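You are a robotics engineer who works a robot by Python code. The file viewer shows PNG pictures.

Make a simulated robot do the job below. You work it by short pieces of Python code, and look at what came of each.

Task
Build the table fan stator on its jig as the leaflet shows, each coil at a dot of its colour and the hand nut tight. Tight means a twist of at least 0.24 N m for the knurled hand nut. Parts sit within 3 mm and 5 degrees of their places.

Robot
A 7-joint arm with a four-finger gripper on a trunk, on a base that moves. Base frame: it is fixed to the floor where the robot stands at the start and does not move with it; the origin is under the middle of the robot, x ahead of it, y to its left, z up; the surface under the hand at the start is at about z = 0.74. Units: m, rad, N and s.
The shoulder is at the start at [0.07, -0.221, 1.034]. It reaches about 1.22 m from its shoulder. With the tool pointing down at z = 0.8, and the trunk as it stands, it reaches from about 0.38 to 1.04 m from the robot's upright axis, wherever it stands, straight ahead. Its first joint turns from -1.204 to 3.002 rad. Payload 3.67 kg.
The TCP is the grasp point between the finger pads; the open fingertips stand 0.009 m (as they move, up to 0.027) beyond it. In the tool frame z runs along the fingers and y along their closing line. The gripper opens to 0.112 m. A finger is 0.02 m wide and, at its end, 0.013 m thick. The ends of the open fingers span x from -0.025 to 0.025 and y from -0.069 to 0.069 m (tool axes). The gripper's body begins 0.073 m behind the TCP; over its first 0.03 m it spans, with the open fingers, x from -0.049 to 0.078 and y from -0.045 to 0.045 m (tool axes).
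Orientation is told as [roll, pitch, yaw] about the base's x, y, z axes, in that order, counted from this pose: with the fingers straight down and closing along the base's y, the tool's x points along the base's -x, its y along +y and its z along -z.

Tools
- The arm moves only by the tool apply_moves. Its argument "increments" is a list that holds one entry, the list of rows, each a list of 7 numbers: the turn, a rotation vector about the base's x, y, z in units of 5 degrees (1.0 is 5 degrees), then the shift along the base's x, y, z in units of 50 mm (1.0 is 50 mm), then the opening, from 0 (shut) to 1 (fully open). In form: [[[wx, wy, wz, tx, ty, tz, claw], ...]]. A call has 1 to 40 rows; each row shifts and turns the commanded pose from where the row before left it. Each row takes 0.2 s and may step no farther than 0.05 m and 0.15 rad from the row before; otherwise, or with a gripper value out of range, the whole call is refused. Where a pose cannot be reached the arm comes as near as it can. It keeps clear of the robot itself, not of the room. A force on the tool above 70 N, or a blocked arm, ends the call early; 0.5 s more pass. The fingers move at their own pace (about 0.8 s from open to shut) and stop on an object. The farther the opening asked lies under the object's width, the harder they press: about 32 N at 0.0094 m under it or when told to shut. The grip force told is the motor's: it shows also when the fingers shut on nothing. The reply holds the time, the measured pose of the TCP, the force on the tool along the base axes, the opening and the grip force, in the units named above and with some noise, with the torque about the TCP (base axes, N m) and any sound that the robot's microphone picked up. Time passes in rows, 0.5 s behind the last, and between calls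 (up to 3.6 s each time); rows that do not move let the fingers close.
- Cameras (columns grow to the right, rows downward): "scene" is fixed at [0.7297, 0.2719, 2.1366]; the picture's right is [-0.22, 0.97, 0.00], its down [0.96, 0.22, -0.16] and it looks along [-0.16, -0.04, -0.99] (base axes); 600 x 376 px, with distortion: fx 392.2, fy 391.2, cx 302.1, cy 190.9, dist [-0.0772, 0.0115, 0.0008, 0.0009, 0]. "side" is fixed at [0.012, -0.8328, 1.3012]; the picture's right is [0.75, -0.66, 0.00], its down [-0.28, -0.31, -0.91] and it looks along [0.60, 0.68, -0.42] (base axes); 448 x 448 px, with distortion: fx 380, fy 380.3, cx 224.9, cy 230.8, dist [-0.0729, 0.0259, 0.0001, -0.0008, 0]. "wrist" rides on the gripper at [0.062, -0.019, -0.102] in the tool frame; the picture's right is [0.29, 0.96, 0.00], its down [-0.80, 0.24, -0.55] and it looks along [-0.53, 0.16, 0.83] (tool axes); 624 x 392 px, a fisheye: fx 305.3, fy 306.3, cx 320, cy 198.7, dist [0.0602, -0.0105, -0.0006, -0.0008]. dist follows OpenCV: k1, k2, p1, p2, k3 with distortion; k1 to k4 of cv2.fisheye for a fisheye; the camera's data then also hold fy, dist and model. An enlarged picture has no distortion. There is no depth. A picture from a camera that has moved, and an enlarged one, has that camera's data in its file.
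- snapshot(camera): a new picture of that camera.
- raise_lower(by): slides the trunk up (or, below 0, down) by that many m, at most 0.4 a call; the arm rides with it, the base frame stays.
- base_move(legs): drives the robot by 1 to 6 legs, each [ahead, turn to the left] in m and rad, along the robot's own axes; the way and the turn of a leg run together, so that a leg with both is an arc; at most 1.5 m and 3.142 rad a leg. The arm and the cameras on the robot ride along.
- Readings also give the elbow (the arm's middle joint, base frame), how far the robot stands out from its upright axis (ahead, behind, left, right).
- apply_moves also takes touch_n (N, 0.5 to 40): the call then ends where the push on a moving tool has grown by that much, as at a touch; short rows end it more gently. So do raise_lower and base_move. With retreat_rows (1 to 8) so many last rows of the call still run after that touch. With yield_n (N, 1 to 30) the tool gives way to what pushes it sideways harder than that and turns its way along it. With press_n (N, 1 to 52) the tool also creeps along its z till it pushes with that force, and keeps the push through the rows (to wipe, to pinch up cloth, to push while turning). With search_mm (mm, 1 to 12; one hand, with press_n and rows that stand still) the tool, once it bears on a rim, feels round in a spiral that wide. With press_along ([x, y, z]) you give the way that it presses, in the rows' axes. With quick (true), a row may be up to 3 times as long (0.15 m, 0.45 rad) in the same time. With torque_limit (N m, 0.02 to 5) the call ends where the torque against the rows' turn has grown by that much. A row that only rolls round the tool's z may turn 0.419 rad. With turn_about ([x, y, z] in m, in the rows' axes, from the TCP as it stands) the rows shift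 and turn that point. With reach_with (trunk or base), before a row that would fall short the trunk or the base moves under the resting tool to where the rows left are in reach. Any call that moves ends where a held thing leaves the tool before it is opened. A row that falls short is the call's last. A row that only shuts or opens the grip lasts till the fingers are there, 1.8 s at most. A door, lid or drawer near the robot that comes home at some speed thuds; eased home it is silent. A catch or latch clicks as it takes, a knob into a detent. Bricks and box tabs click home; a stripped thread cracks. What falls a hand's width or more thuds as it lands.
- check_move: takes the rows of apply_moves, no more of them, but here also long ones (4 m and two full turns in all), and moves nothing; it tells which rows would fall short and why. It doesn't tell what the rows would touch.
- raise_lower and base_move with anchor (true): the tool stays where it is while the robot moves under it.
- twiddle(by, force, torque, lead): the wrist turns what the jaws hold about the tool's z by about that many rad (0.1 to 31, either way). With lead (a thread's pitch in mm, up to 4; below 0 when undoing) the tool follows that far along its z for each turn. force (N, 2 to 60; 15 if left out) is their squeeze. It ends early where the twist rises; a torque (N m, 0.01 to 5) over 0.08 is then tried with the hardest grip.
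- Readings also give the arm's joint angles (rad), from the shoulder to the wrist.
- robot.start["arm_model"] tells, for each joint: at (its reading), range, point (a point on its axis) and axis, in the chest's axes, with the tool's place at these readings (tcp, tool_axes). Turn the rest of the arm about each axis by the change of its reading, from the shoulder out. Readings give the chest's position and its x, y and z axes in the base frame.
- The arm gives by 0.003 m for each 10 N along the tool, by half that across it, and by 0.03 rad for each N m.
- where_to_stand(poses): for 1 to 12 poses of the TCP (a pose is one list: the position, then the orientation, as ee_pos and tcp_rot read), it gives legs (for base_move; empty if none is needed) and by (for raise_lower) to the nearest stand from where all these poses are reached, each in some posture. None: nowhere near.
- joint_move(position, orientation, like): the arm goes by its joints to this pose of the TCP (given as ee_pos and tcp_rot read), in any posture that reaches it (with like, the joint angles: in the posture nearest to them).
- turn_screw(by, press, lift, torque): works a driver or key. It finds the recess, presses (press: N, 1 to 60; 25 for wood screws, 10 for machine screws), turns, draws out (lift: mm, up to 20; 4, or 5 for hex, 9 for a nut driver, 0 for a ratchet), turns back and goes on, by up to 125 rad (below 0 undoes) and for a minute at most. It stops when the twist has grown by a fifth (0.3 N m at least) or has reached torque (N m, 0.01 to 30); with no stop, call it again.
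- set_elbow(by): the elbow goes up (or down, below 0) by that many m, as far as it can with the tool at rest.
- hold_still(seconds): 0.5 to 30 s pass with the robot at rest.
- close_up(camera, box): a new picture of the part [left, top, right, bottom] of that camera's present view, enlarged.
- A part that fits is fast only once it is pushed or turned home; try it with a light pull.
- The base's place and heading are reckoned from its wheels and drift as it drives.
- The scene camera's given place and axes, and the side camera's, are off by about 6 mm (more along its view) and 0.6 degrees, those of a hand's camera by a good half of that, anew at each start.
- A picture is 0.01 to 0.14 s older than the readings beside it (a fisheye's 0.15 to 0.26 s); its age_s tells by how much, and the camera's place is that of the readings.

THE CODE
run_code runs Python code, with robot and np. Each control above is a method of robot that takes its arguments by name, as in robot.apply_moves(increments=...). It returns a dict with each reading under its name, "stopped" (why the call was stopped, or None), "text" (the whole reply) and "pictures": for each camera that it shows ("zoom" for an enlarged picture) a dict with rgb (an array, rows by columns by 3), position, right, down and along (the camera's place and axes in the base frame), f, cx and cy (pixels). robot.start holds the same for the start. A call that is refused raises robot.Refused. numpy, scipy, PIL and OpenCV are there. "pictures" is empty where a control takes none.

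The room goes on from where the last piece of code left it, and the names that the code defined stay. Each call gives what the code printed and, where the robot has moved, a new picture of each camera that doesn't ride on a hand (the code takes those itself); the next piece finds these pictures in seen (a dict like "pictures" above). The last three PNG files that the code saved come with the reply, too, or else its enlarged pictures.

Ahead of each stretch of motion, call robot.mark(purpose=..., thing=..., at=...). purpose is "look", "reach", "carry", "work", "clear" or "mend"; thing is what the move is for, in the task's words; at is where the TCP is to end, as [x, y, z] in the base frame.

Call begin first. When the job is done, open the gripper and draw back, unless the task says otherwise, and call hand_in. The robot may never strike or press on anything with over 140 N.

Request:
begin()

```text
The code runs in /workdir/runs/start0.
t: 0.0
ee_pos: [0.5066, 0.1806, 1.0939]
tcp_rot: [0.0, 0.002, 0.0]
wrist_force: [0.4, 0.1, -0.2]
ft_torque: [-0.01, 0.01, -0.03]
grip_width: 0.112
grasp_force: 0.0
joint angles: [2.915, -0.119, 0.777, 1.861, -0.087, -1.037, 0.824]
elbow: [0.213, -0.136, 1.5255]
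trunk travel left (down, up): [-0.482, 0.358]
robot x, y, heading: [-0.0001, 0.0021, 0.001]
stands out: [0.574, 0.28, 0.3, 0.3]
chest position: [0.0005, -0.0012, 1.0342]
chest axes: [[1.0, 0.0, -0.0001], [0.0, 1.0, 0.0001], [0.0001, -0.0001, 1.0]]
at 0 s; pictures: scene, side
```

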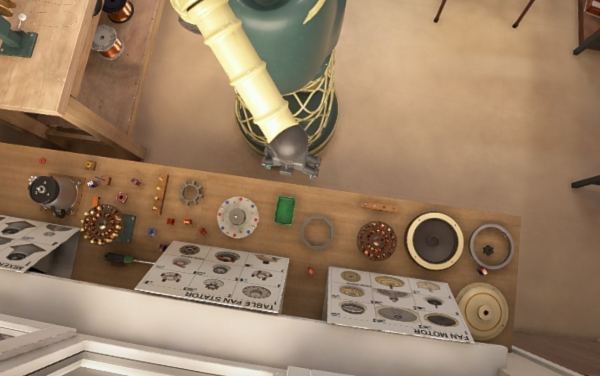

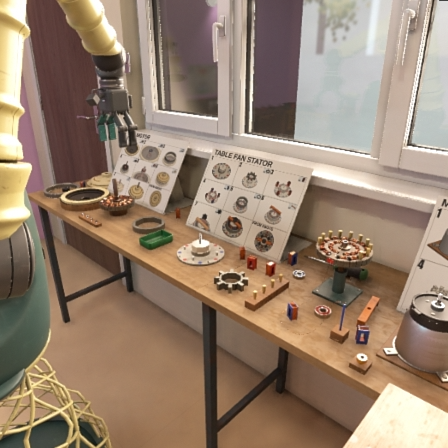

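```python
from PIL import Image
import cv2
def save(p,name,scale=1):
    im=Image.fromarray(p['rgb'])
    if scale!=1: im=im.resize((int(im.width*scale),int(im.height*scale)),Image.LANCZOS)
    im.save(name)
def cu(cam,box,name=None,scale=1):
    r=robot.close_up(camera=cam,box=box)
    p=r['pictures']['zoom']
    if name: save(p,name,scale)
    return p
a=cu('side',[180,140,320,280],'a.png',2)
b=cu('scene',[130,230,300,320],'b.png',2)
c=cu('scene',[120,150,350,290],'c.png',2)
print({k:(v if k!='rgb' else v.shape) for k,v in a.items()})
print({k:(v if k!='rgb' else v.shape) for k,v in b.items()})
print(robot.start.keys()); print(robot.start['arm_model'])
```

```text
{'position': array([ 0.012 , -0.8328,  1.3012]), 'right': array([ 0.7495, -0.662 ,  0.    ]), 'down': array([-0.2755, -0.3119, -0.9093]), 'along': array([ 0.6019,  0.6815, -0.4162]), 'f': 1206.4, 'cx': 143.0, 'cy': 290.7, 'age_s': 0.079, 'rgb': (448, 448, 3)}
{'position': array([0.7297, 0.2719, 2.1366]), 'right': array([-0.2243,  0.9745,  0.    ]), 'down': array([ 0.9617,  0.2213, -0.1619]), 'along': array([-0.1577, -0.0363, -0.9868]), 'f': 1350.4, 'cx': 607.2, 'cy': -107.4, 'age_s': 0.099, 'rgb': (377, 600, 3)}
dict_keys(['stopped', 'text', 't', 'ee_pos', 'tcp_rot', 'wrist_force', 'ft_torque', 'grip_width', 'grasp_force', 'joint angles', 'elbow', 'trunk travel left (down, up)', 'robot x, y, heading', 'stands out', 'chest position', 'chest axes', 'pictures', 'arm_model'])
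{'at': [2.91418, -0.11851, 0.77615, 1.86087, -0.08796, -1.03742, 0.82467], 'range': [[-1.15192, 2.96706], [-0.40143, 2.56563], [-2.56563, 2.56563], [0.03491, 2.51327], [-2.86234, 2.86234], [-2.00713, 2.00713], [-3.00197, 3.00197]], 'point': [[0.0699, -0.1361, 0.0001], [0.0699, -0.2214, 0.0001], [0.1048, -0.2029, 0.151], [0.2109, -0.1345, 0.4944], [0.3156, -0.0259, 0.4477], [0.5064, 0.1806, 0.2818], [0.5064, 0.1806, 0.2268]], 'axis': [[0.0, -1.0, 0.0001], [0.9743, 0.0, -0.2253], [0.2237, 0.1183, 0.9675], [-0.7015, 0.7087, 0.0756], [0.5844, 0.6327, -0.5082], [0.7346, -0.6785, 0.0001], [0.0003, 0.0001, -1.0]], 'slides': [False, False, False, False, False, False, False], 'tcp': [0.5064, 0.1807, 0.0603], 'tool_axes': [[-1.0, -0.0005, -0.0003], [-0.0005, 1.0, 0.0001], [0.0003, 0.0001, -1.0]]}
at 0 s; pictures: a.png, b.png, c.png
```

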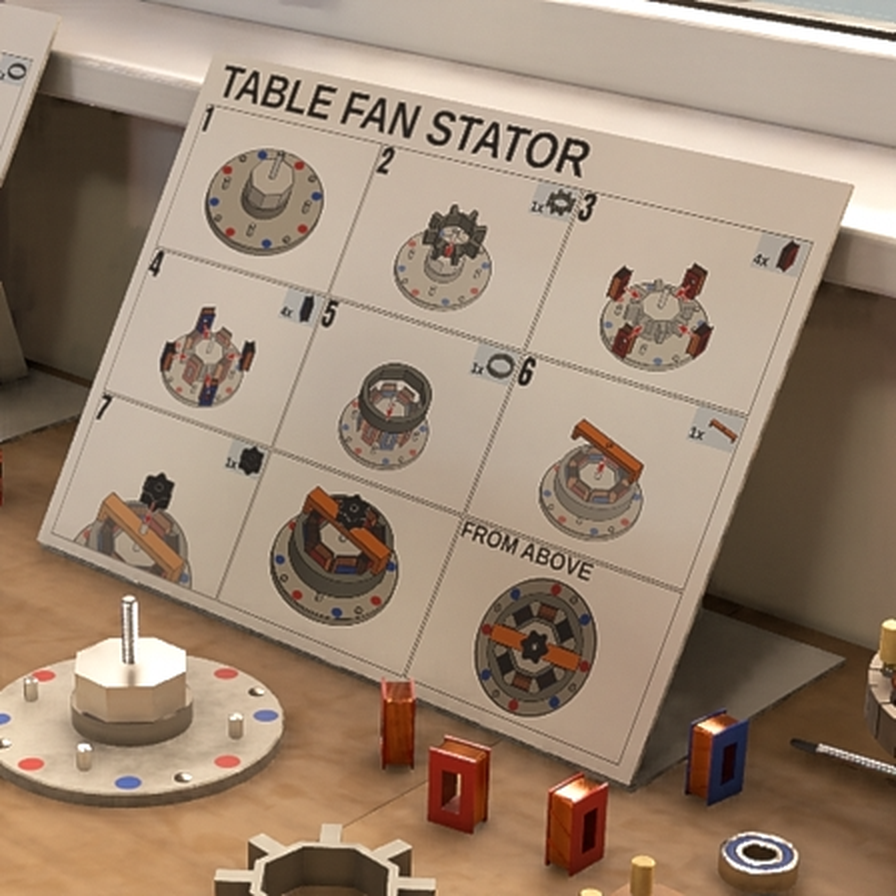

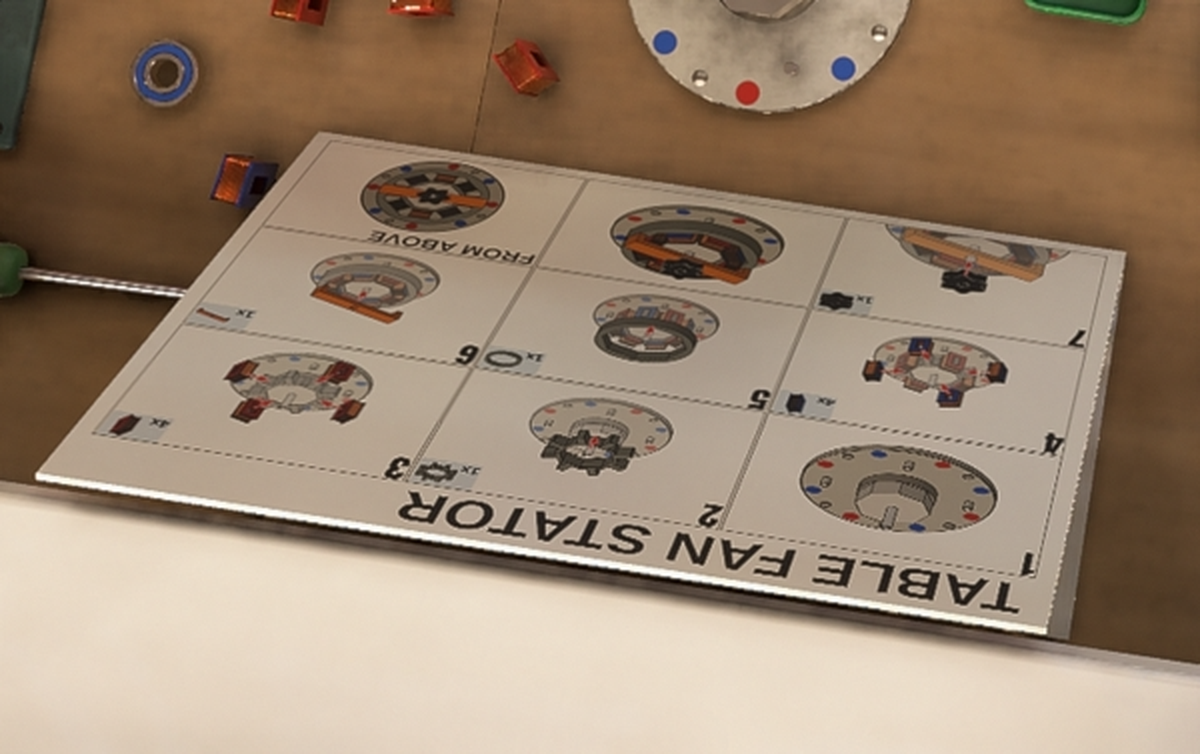

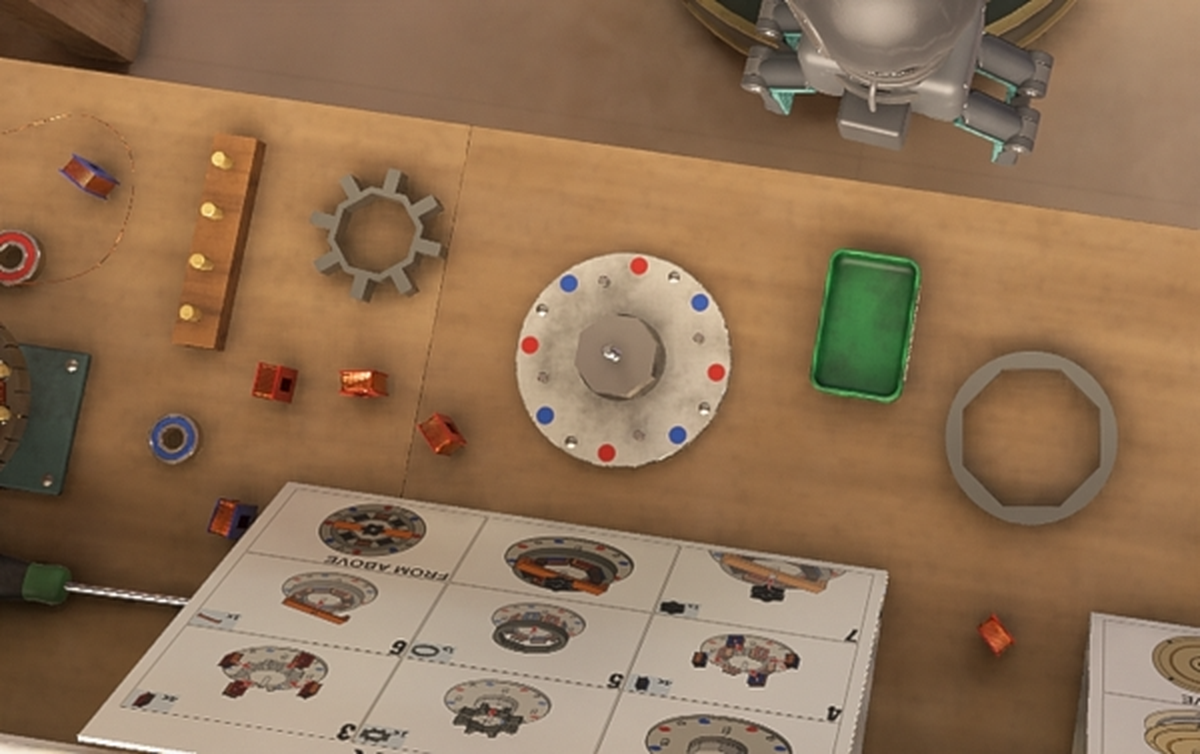

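```python
a=cu('side',[200,155,265,220],'a.png',2.4)
b=cu('side',[250,165,315,230],'b.png',2.4)
c=cu('side',[185,195,250,260],'c.png',2.4)
```

```text
at 0 s; pictures: a.png, b.png, c.png
```

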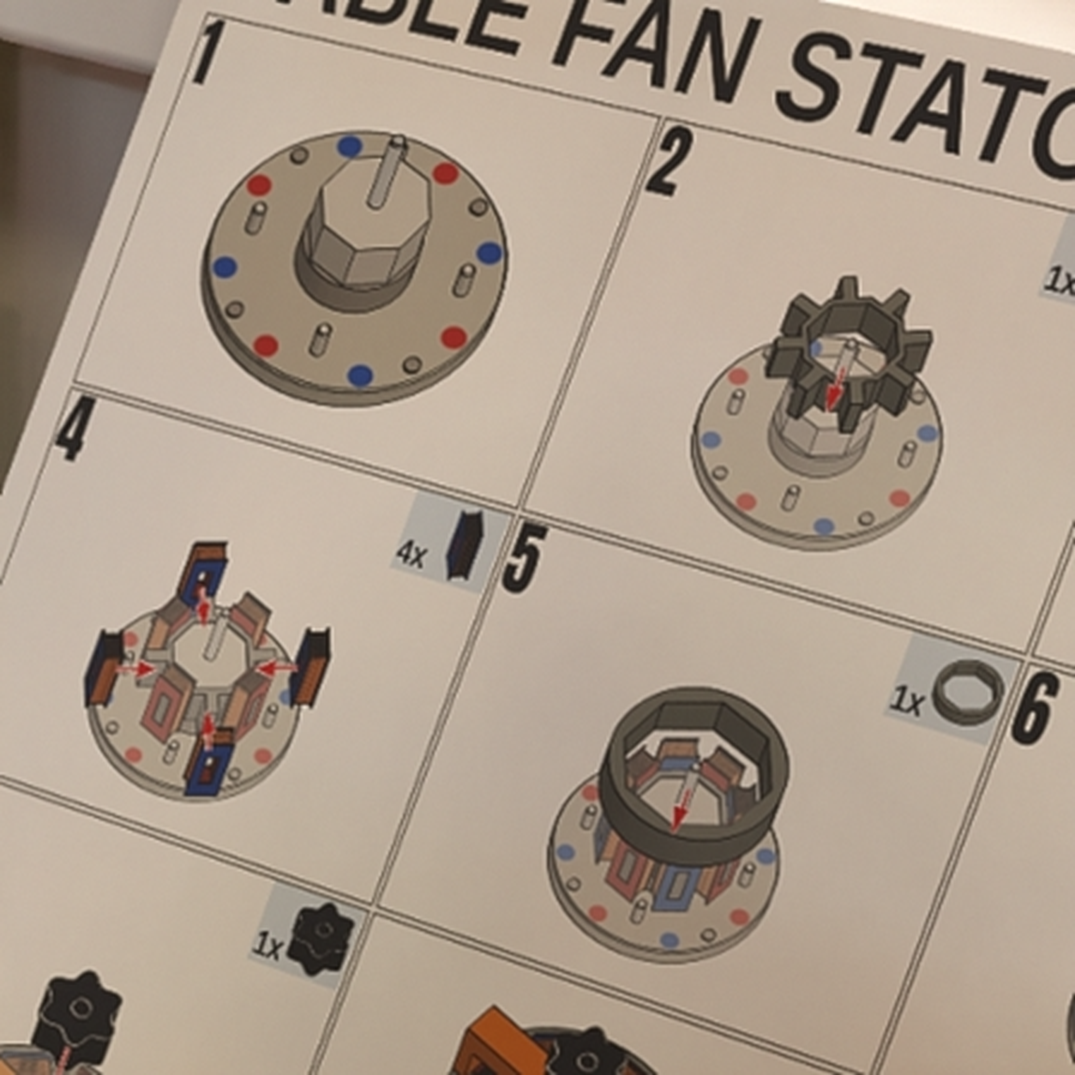

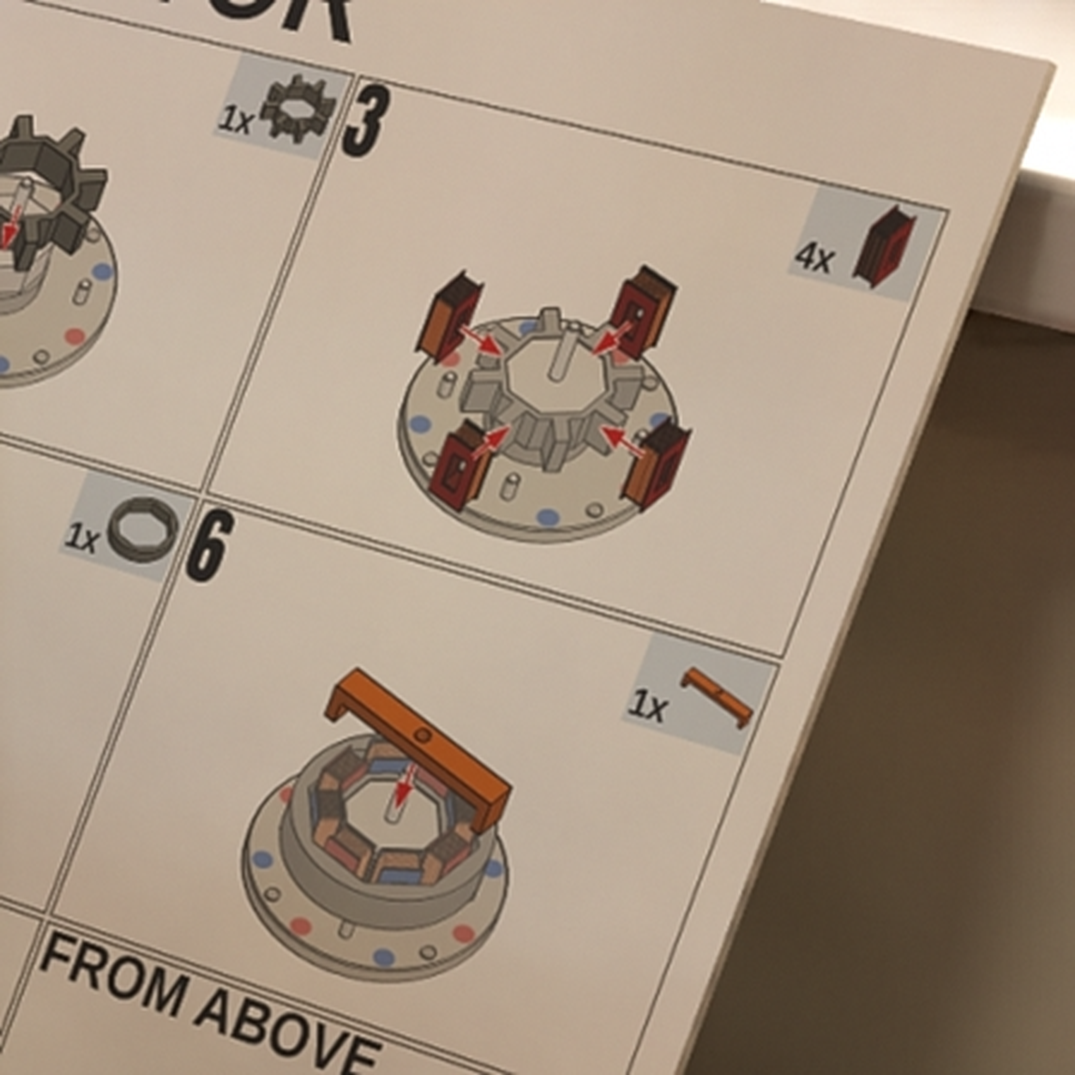

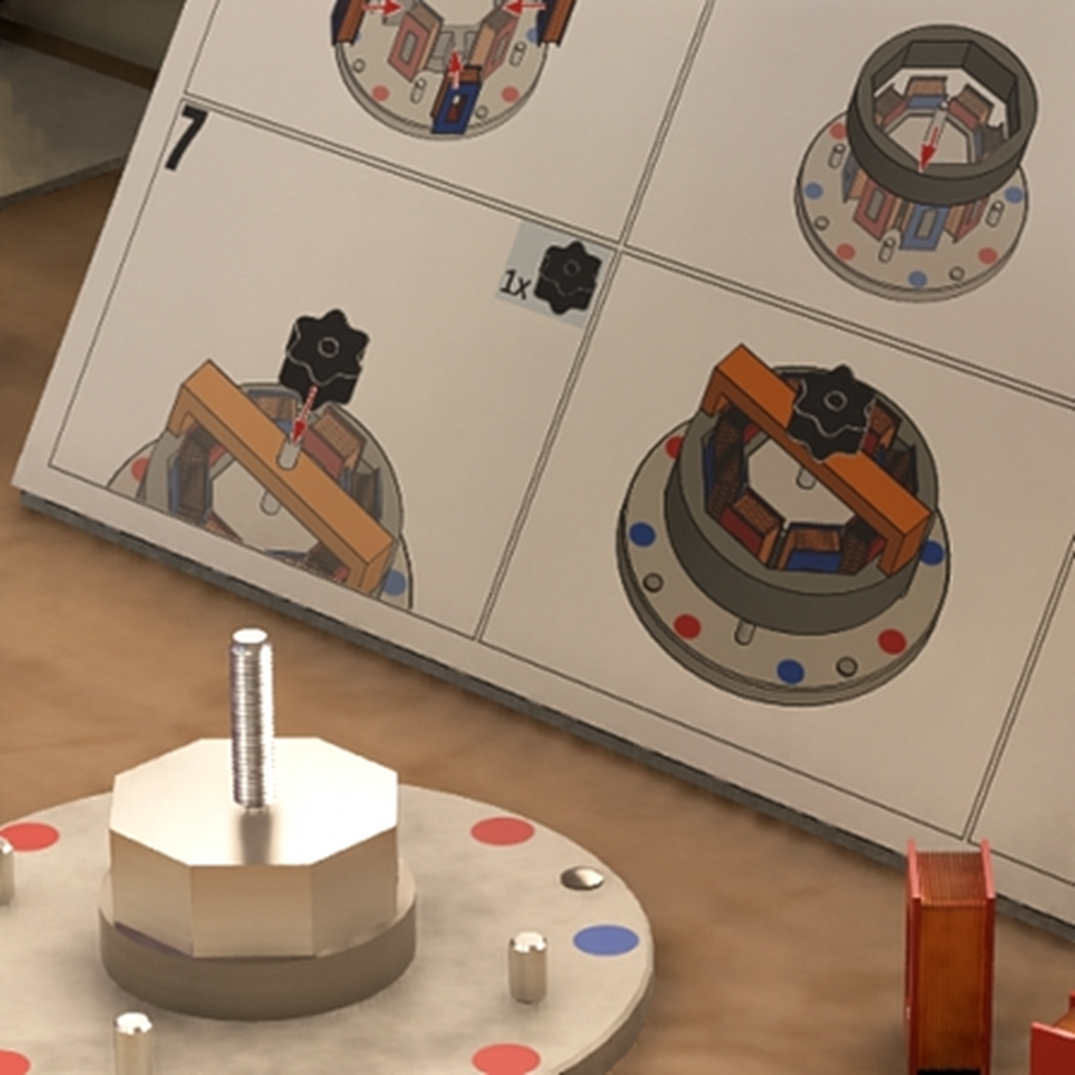

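```python
a=cu('scene',[10,145,170,255],'a.png',2)
b=cu('scene',[340,190,530,310],'b.png',2)
c=cu('side',[220,190,290,260],'c.png',2.4)
```

```text
at 0 s; pictures: a.png, b.png, c.png
```

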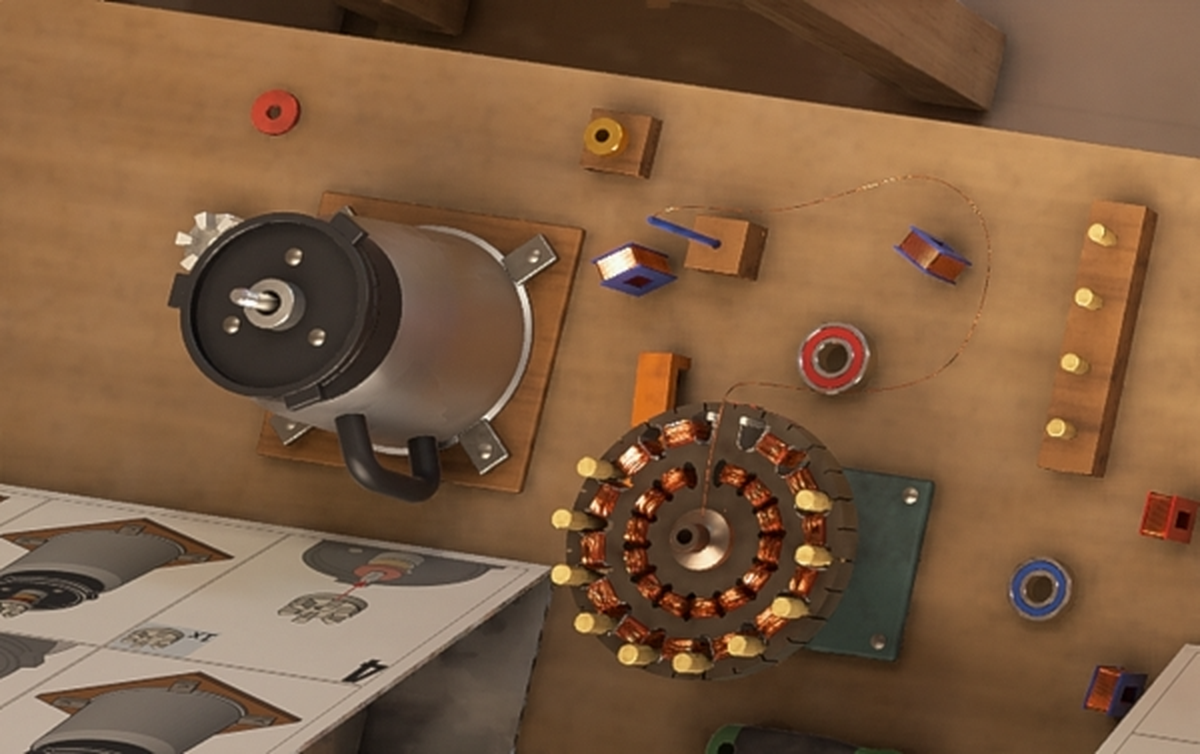

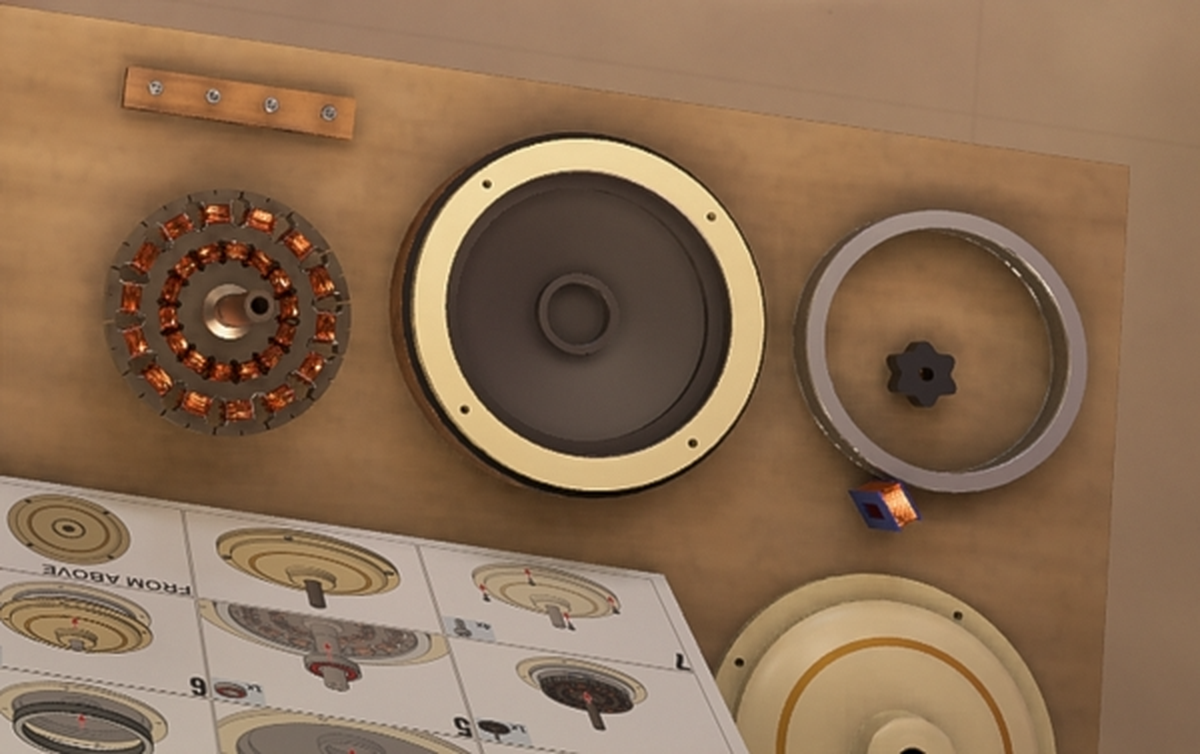

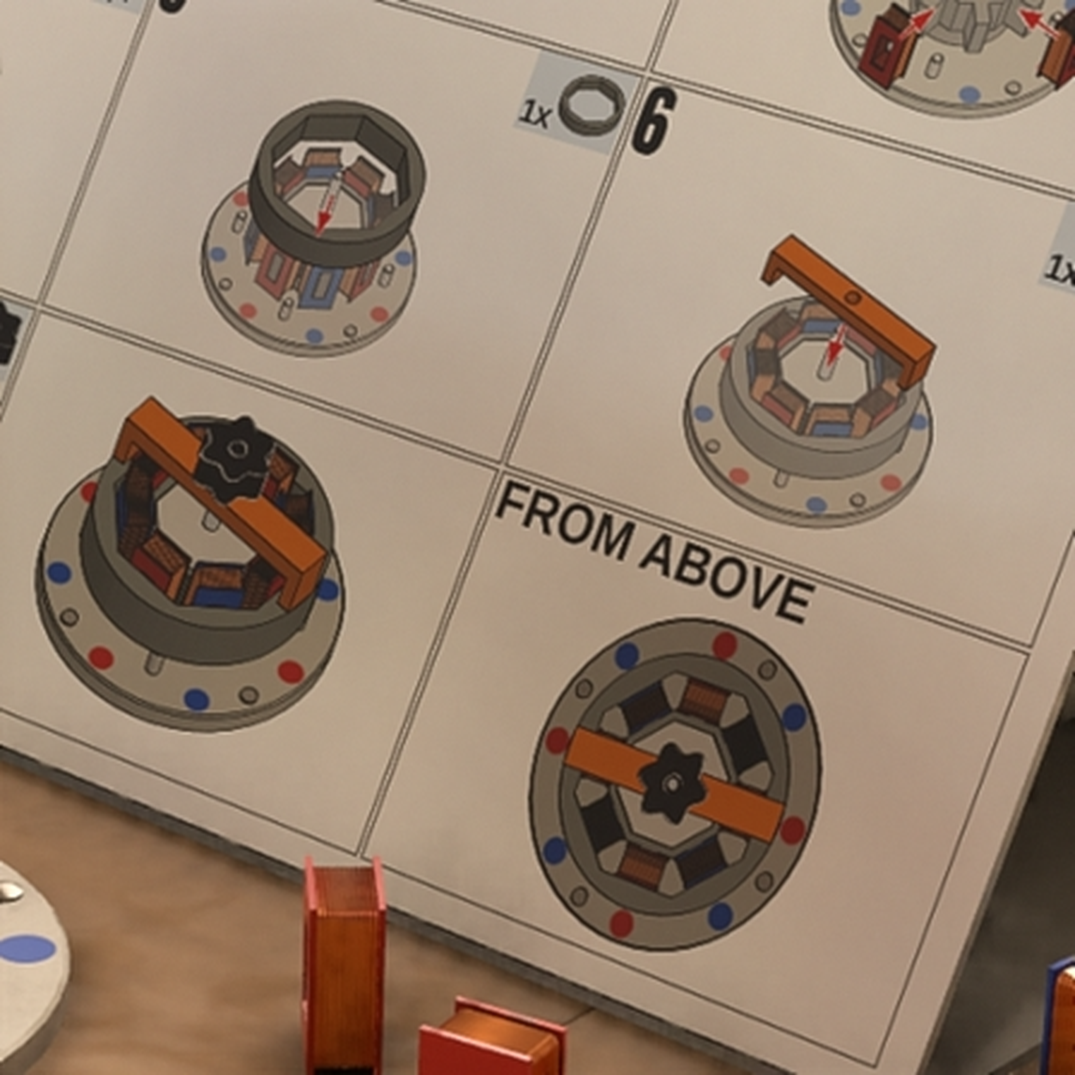

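```python
Z={}
Z['side_jig']=cu('side',[170,215,240,285],'a.png',2.4)
Z['side_star']=cu('side',[208,235,283,310],'b.png',2.4)
Z['side_right']=cu('side',[280,225,420,385],'c.png',2.4)
```

```text
at 0 s; pictures: a.png, b.png, c.png
```

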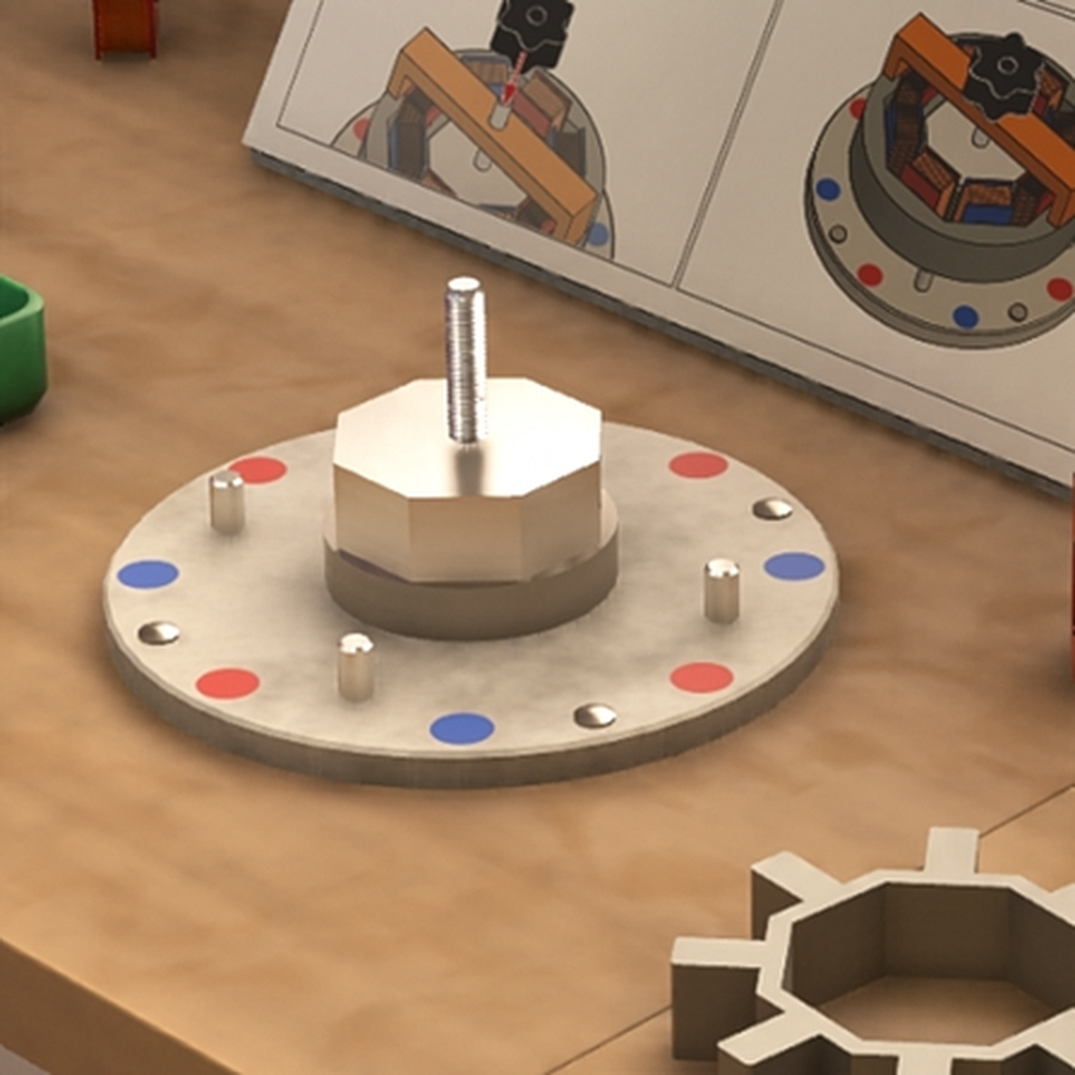

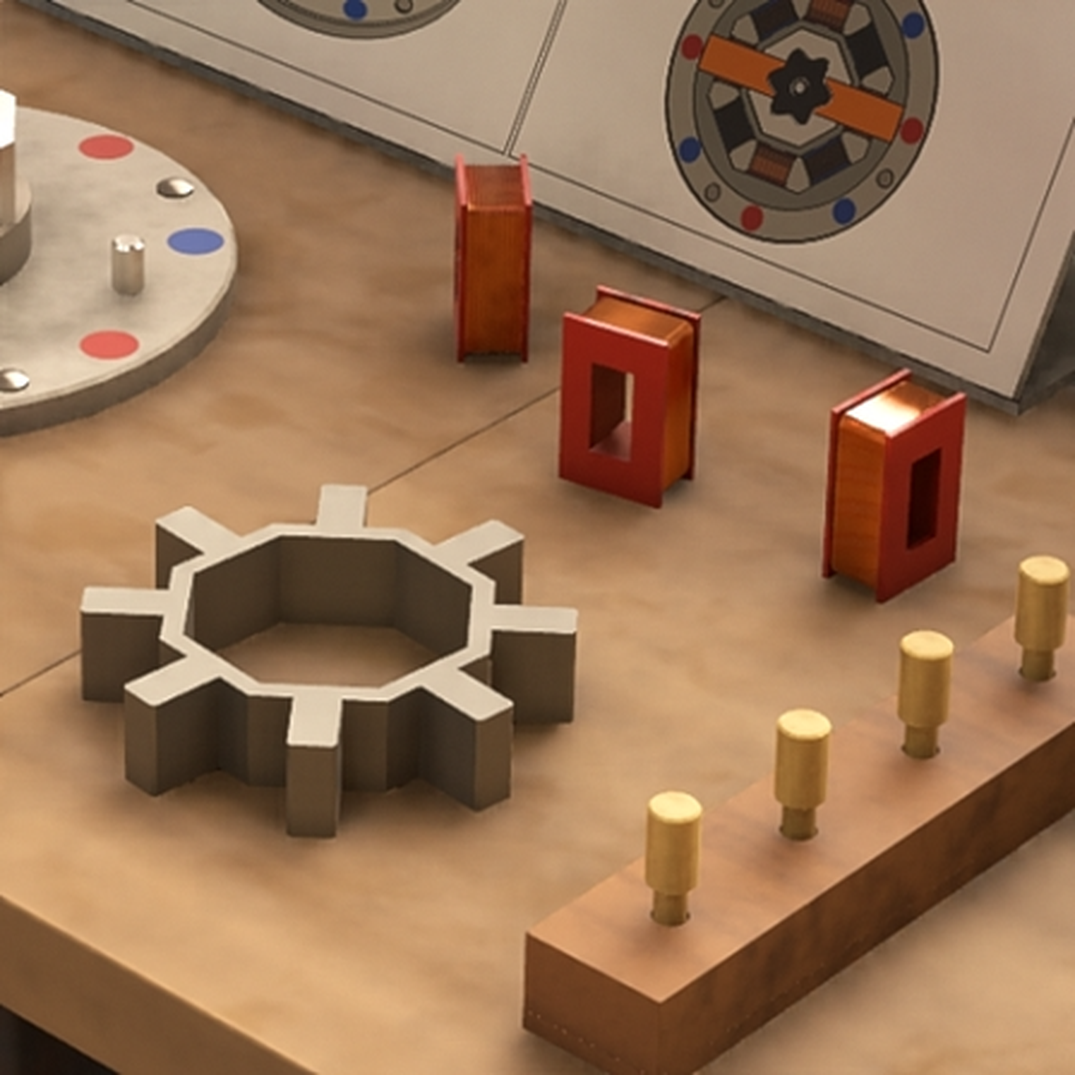

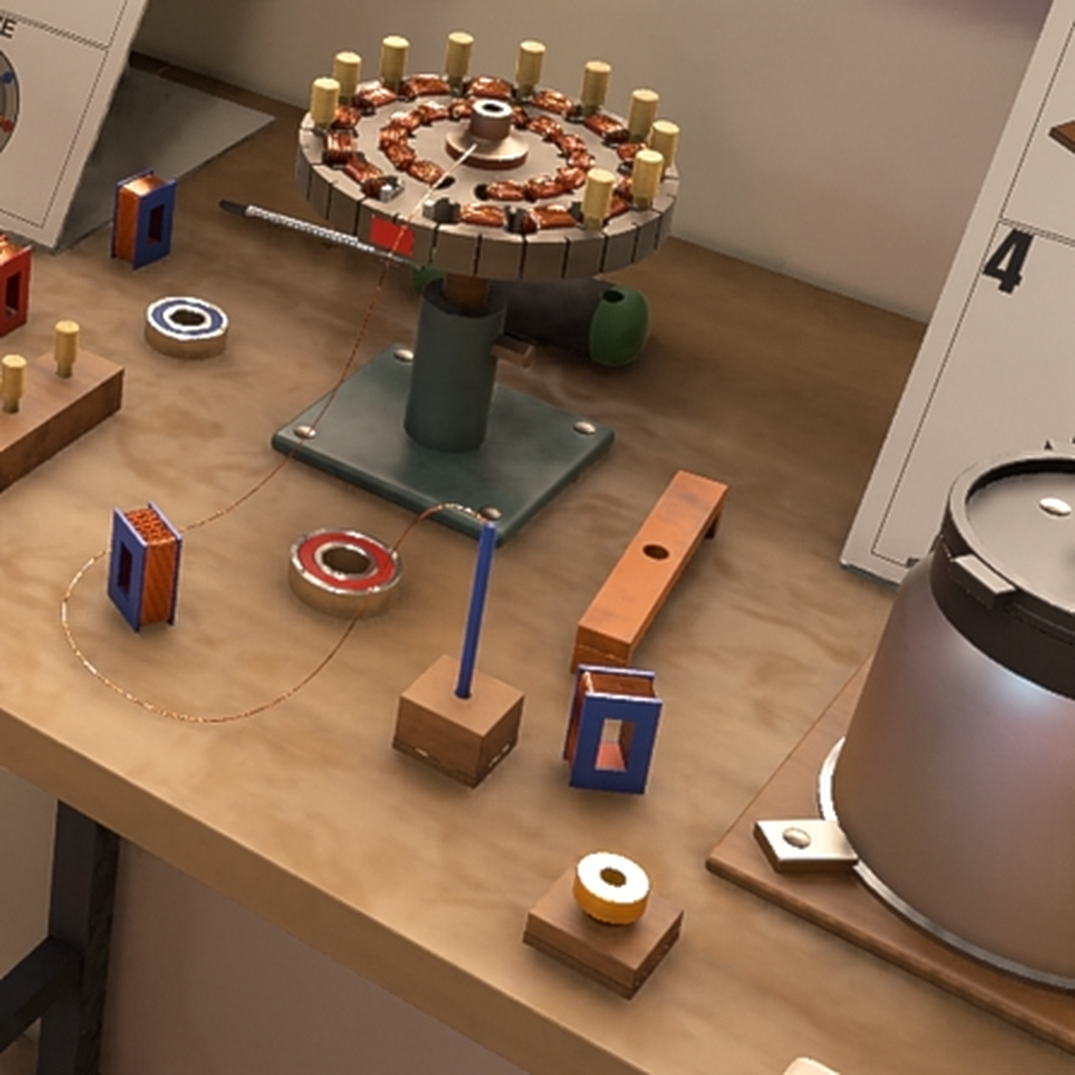

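```python
Z['sc_jig']=cu('scene',[200,190,285,245],'a.png',2)
Z['sc_star']=cu('scene',[135,175,235,240],'b.png',2)
w=robot.snapshot(camera='wrist'); print(w['text']); 
p=w['pictures']['wrist']; save(p,'c.png',2); print({k:(v if k!='rgb' else v.shape) for k,v in p.items()})
Z['w0']=p
```

```text
taken
{'position': array([0.4443, 0.1614, 1.1956]), 'right': array([-2.885e-01,  9.575e-01,  9.000e-04]), 'down': array([0.7976, 0.2399, 0.5534]), 'along': array([ 0.5297,  0.1603, -0.8329]), 'f': 305.3, 'cx': 320.0, 'cy': 198.7, 'fy': 306.3, 'dist': array([ 0.0602, -0.0105, -0.0006, -0.0008]), 'model': 'fisheye', 'age_s': 0.168, 'rgb': (392, 624, 3)}
at 0 s; pictures: a.png, b.png, c.png
```

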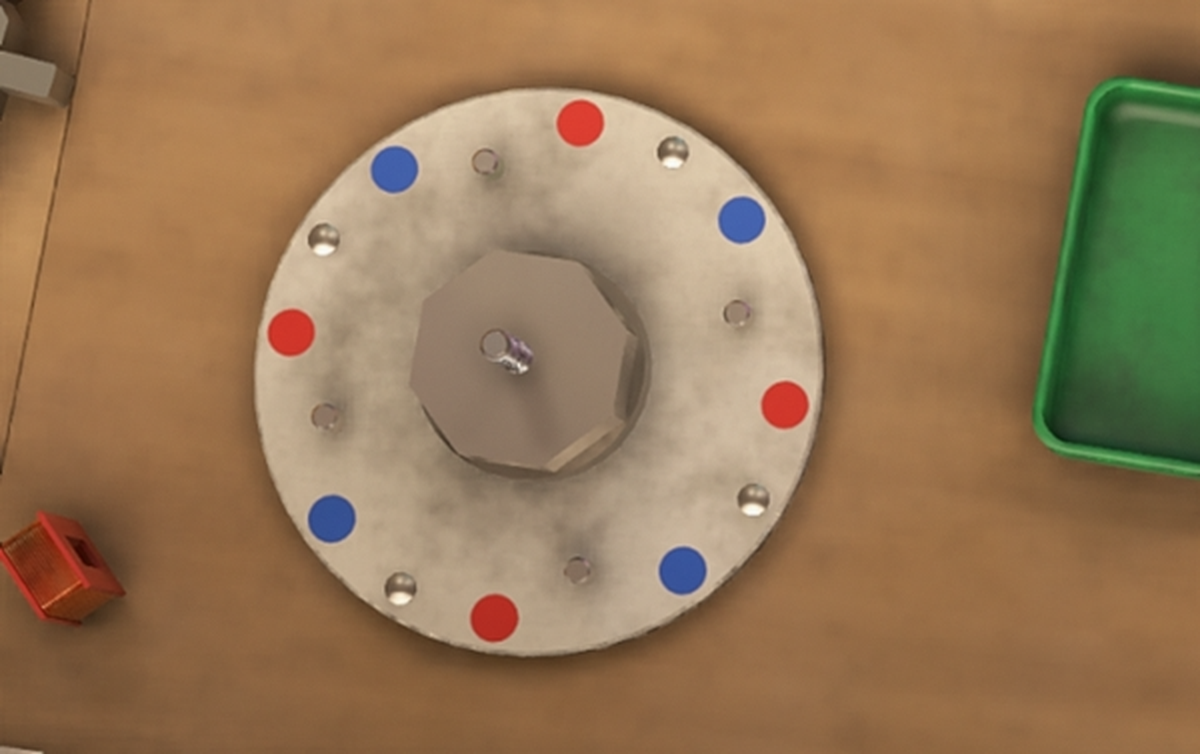

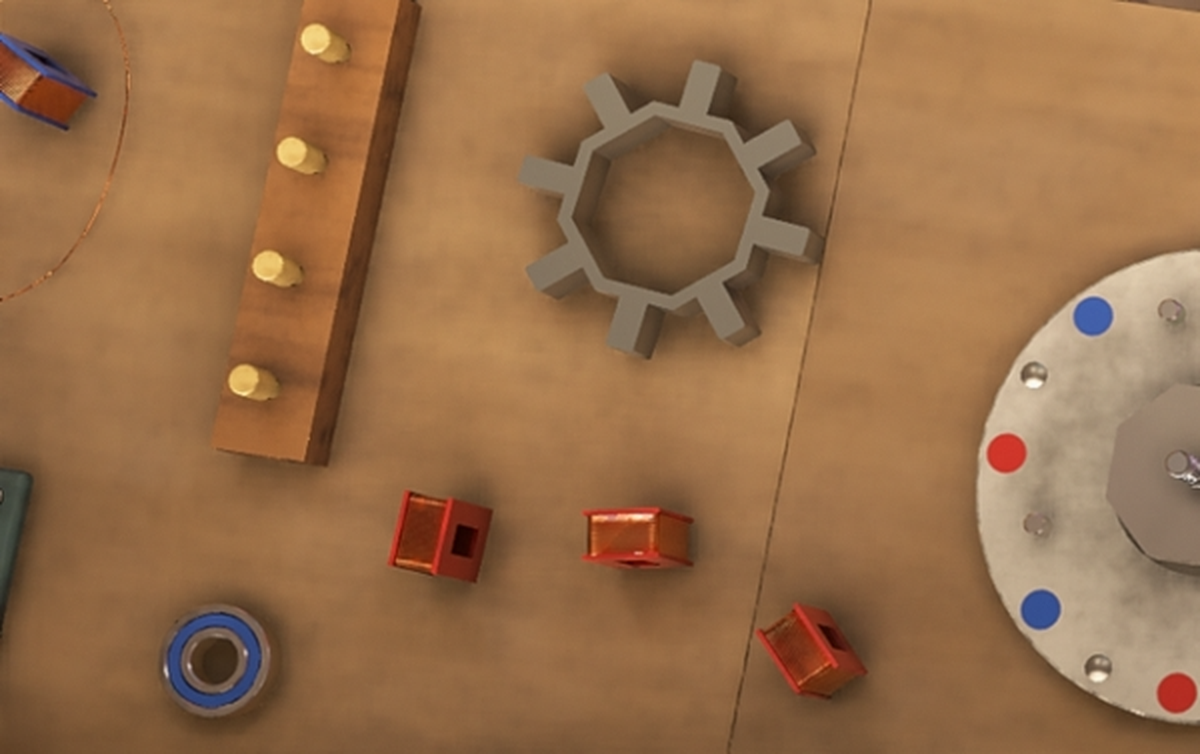

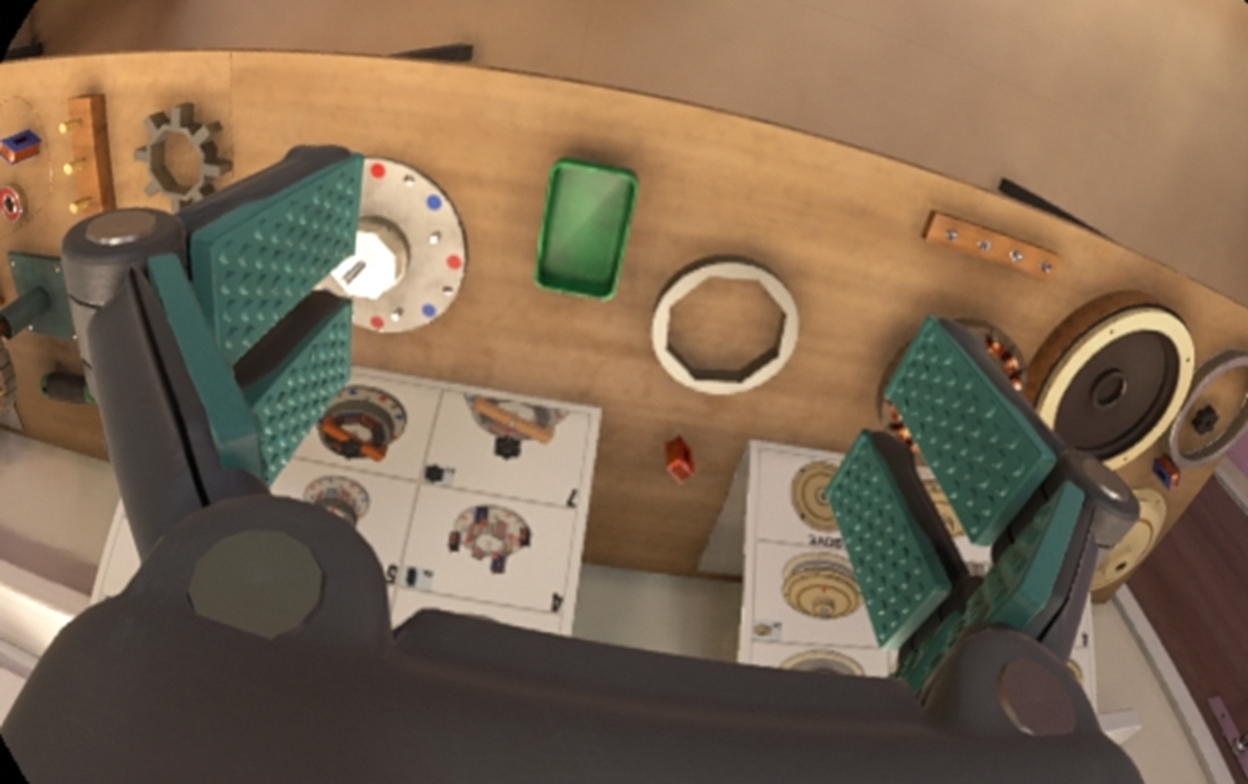

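```python
Z['side_grip']=cu('side',[75,65,165,155],'a.png',2.4)
Z['side_far']=cu('side',[25,160,115,250],'b.png',2.4)
Z['side_ring']=cu('side',[120,190,195,265],'c.png',2.4)
```

```text
at 0 s; pictures: a.png, b.png, c.png
```

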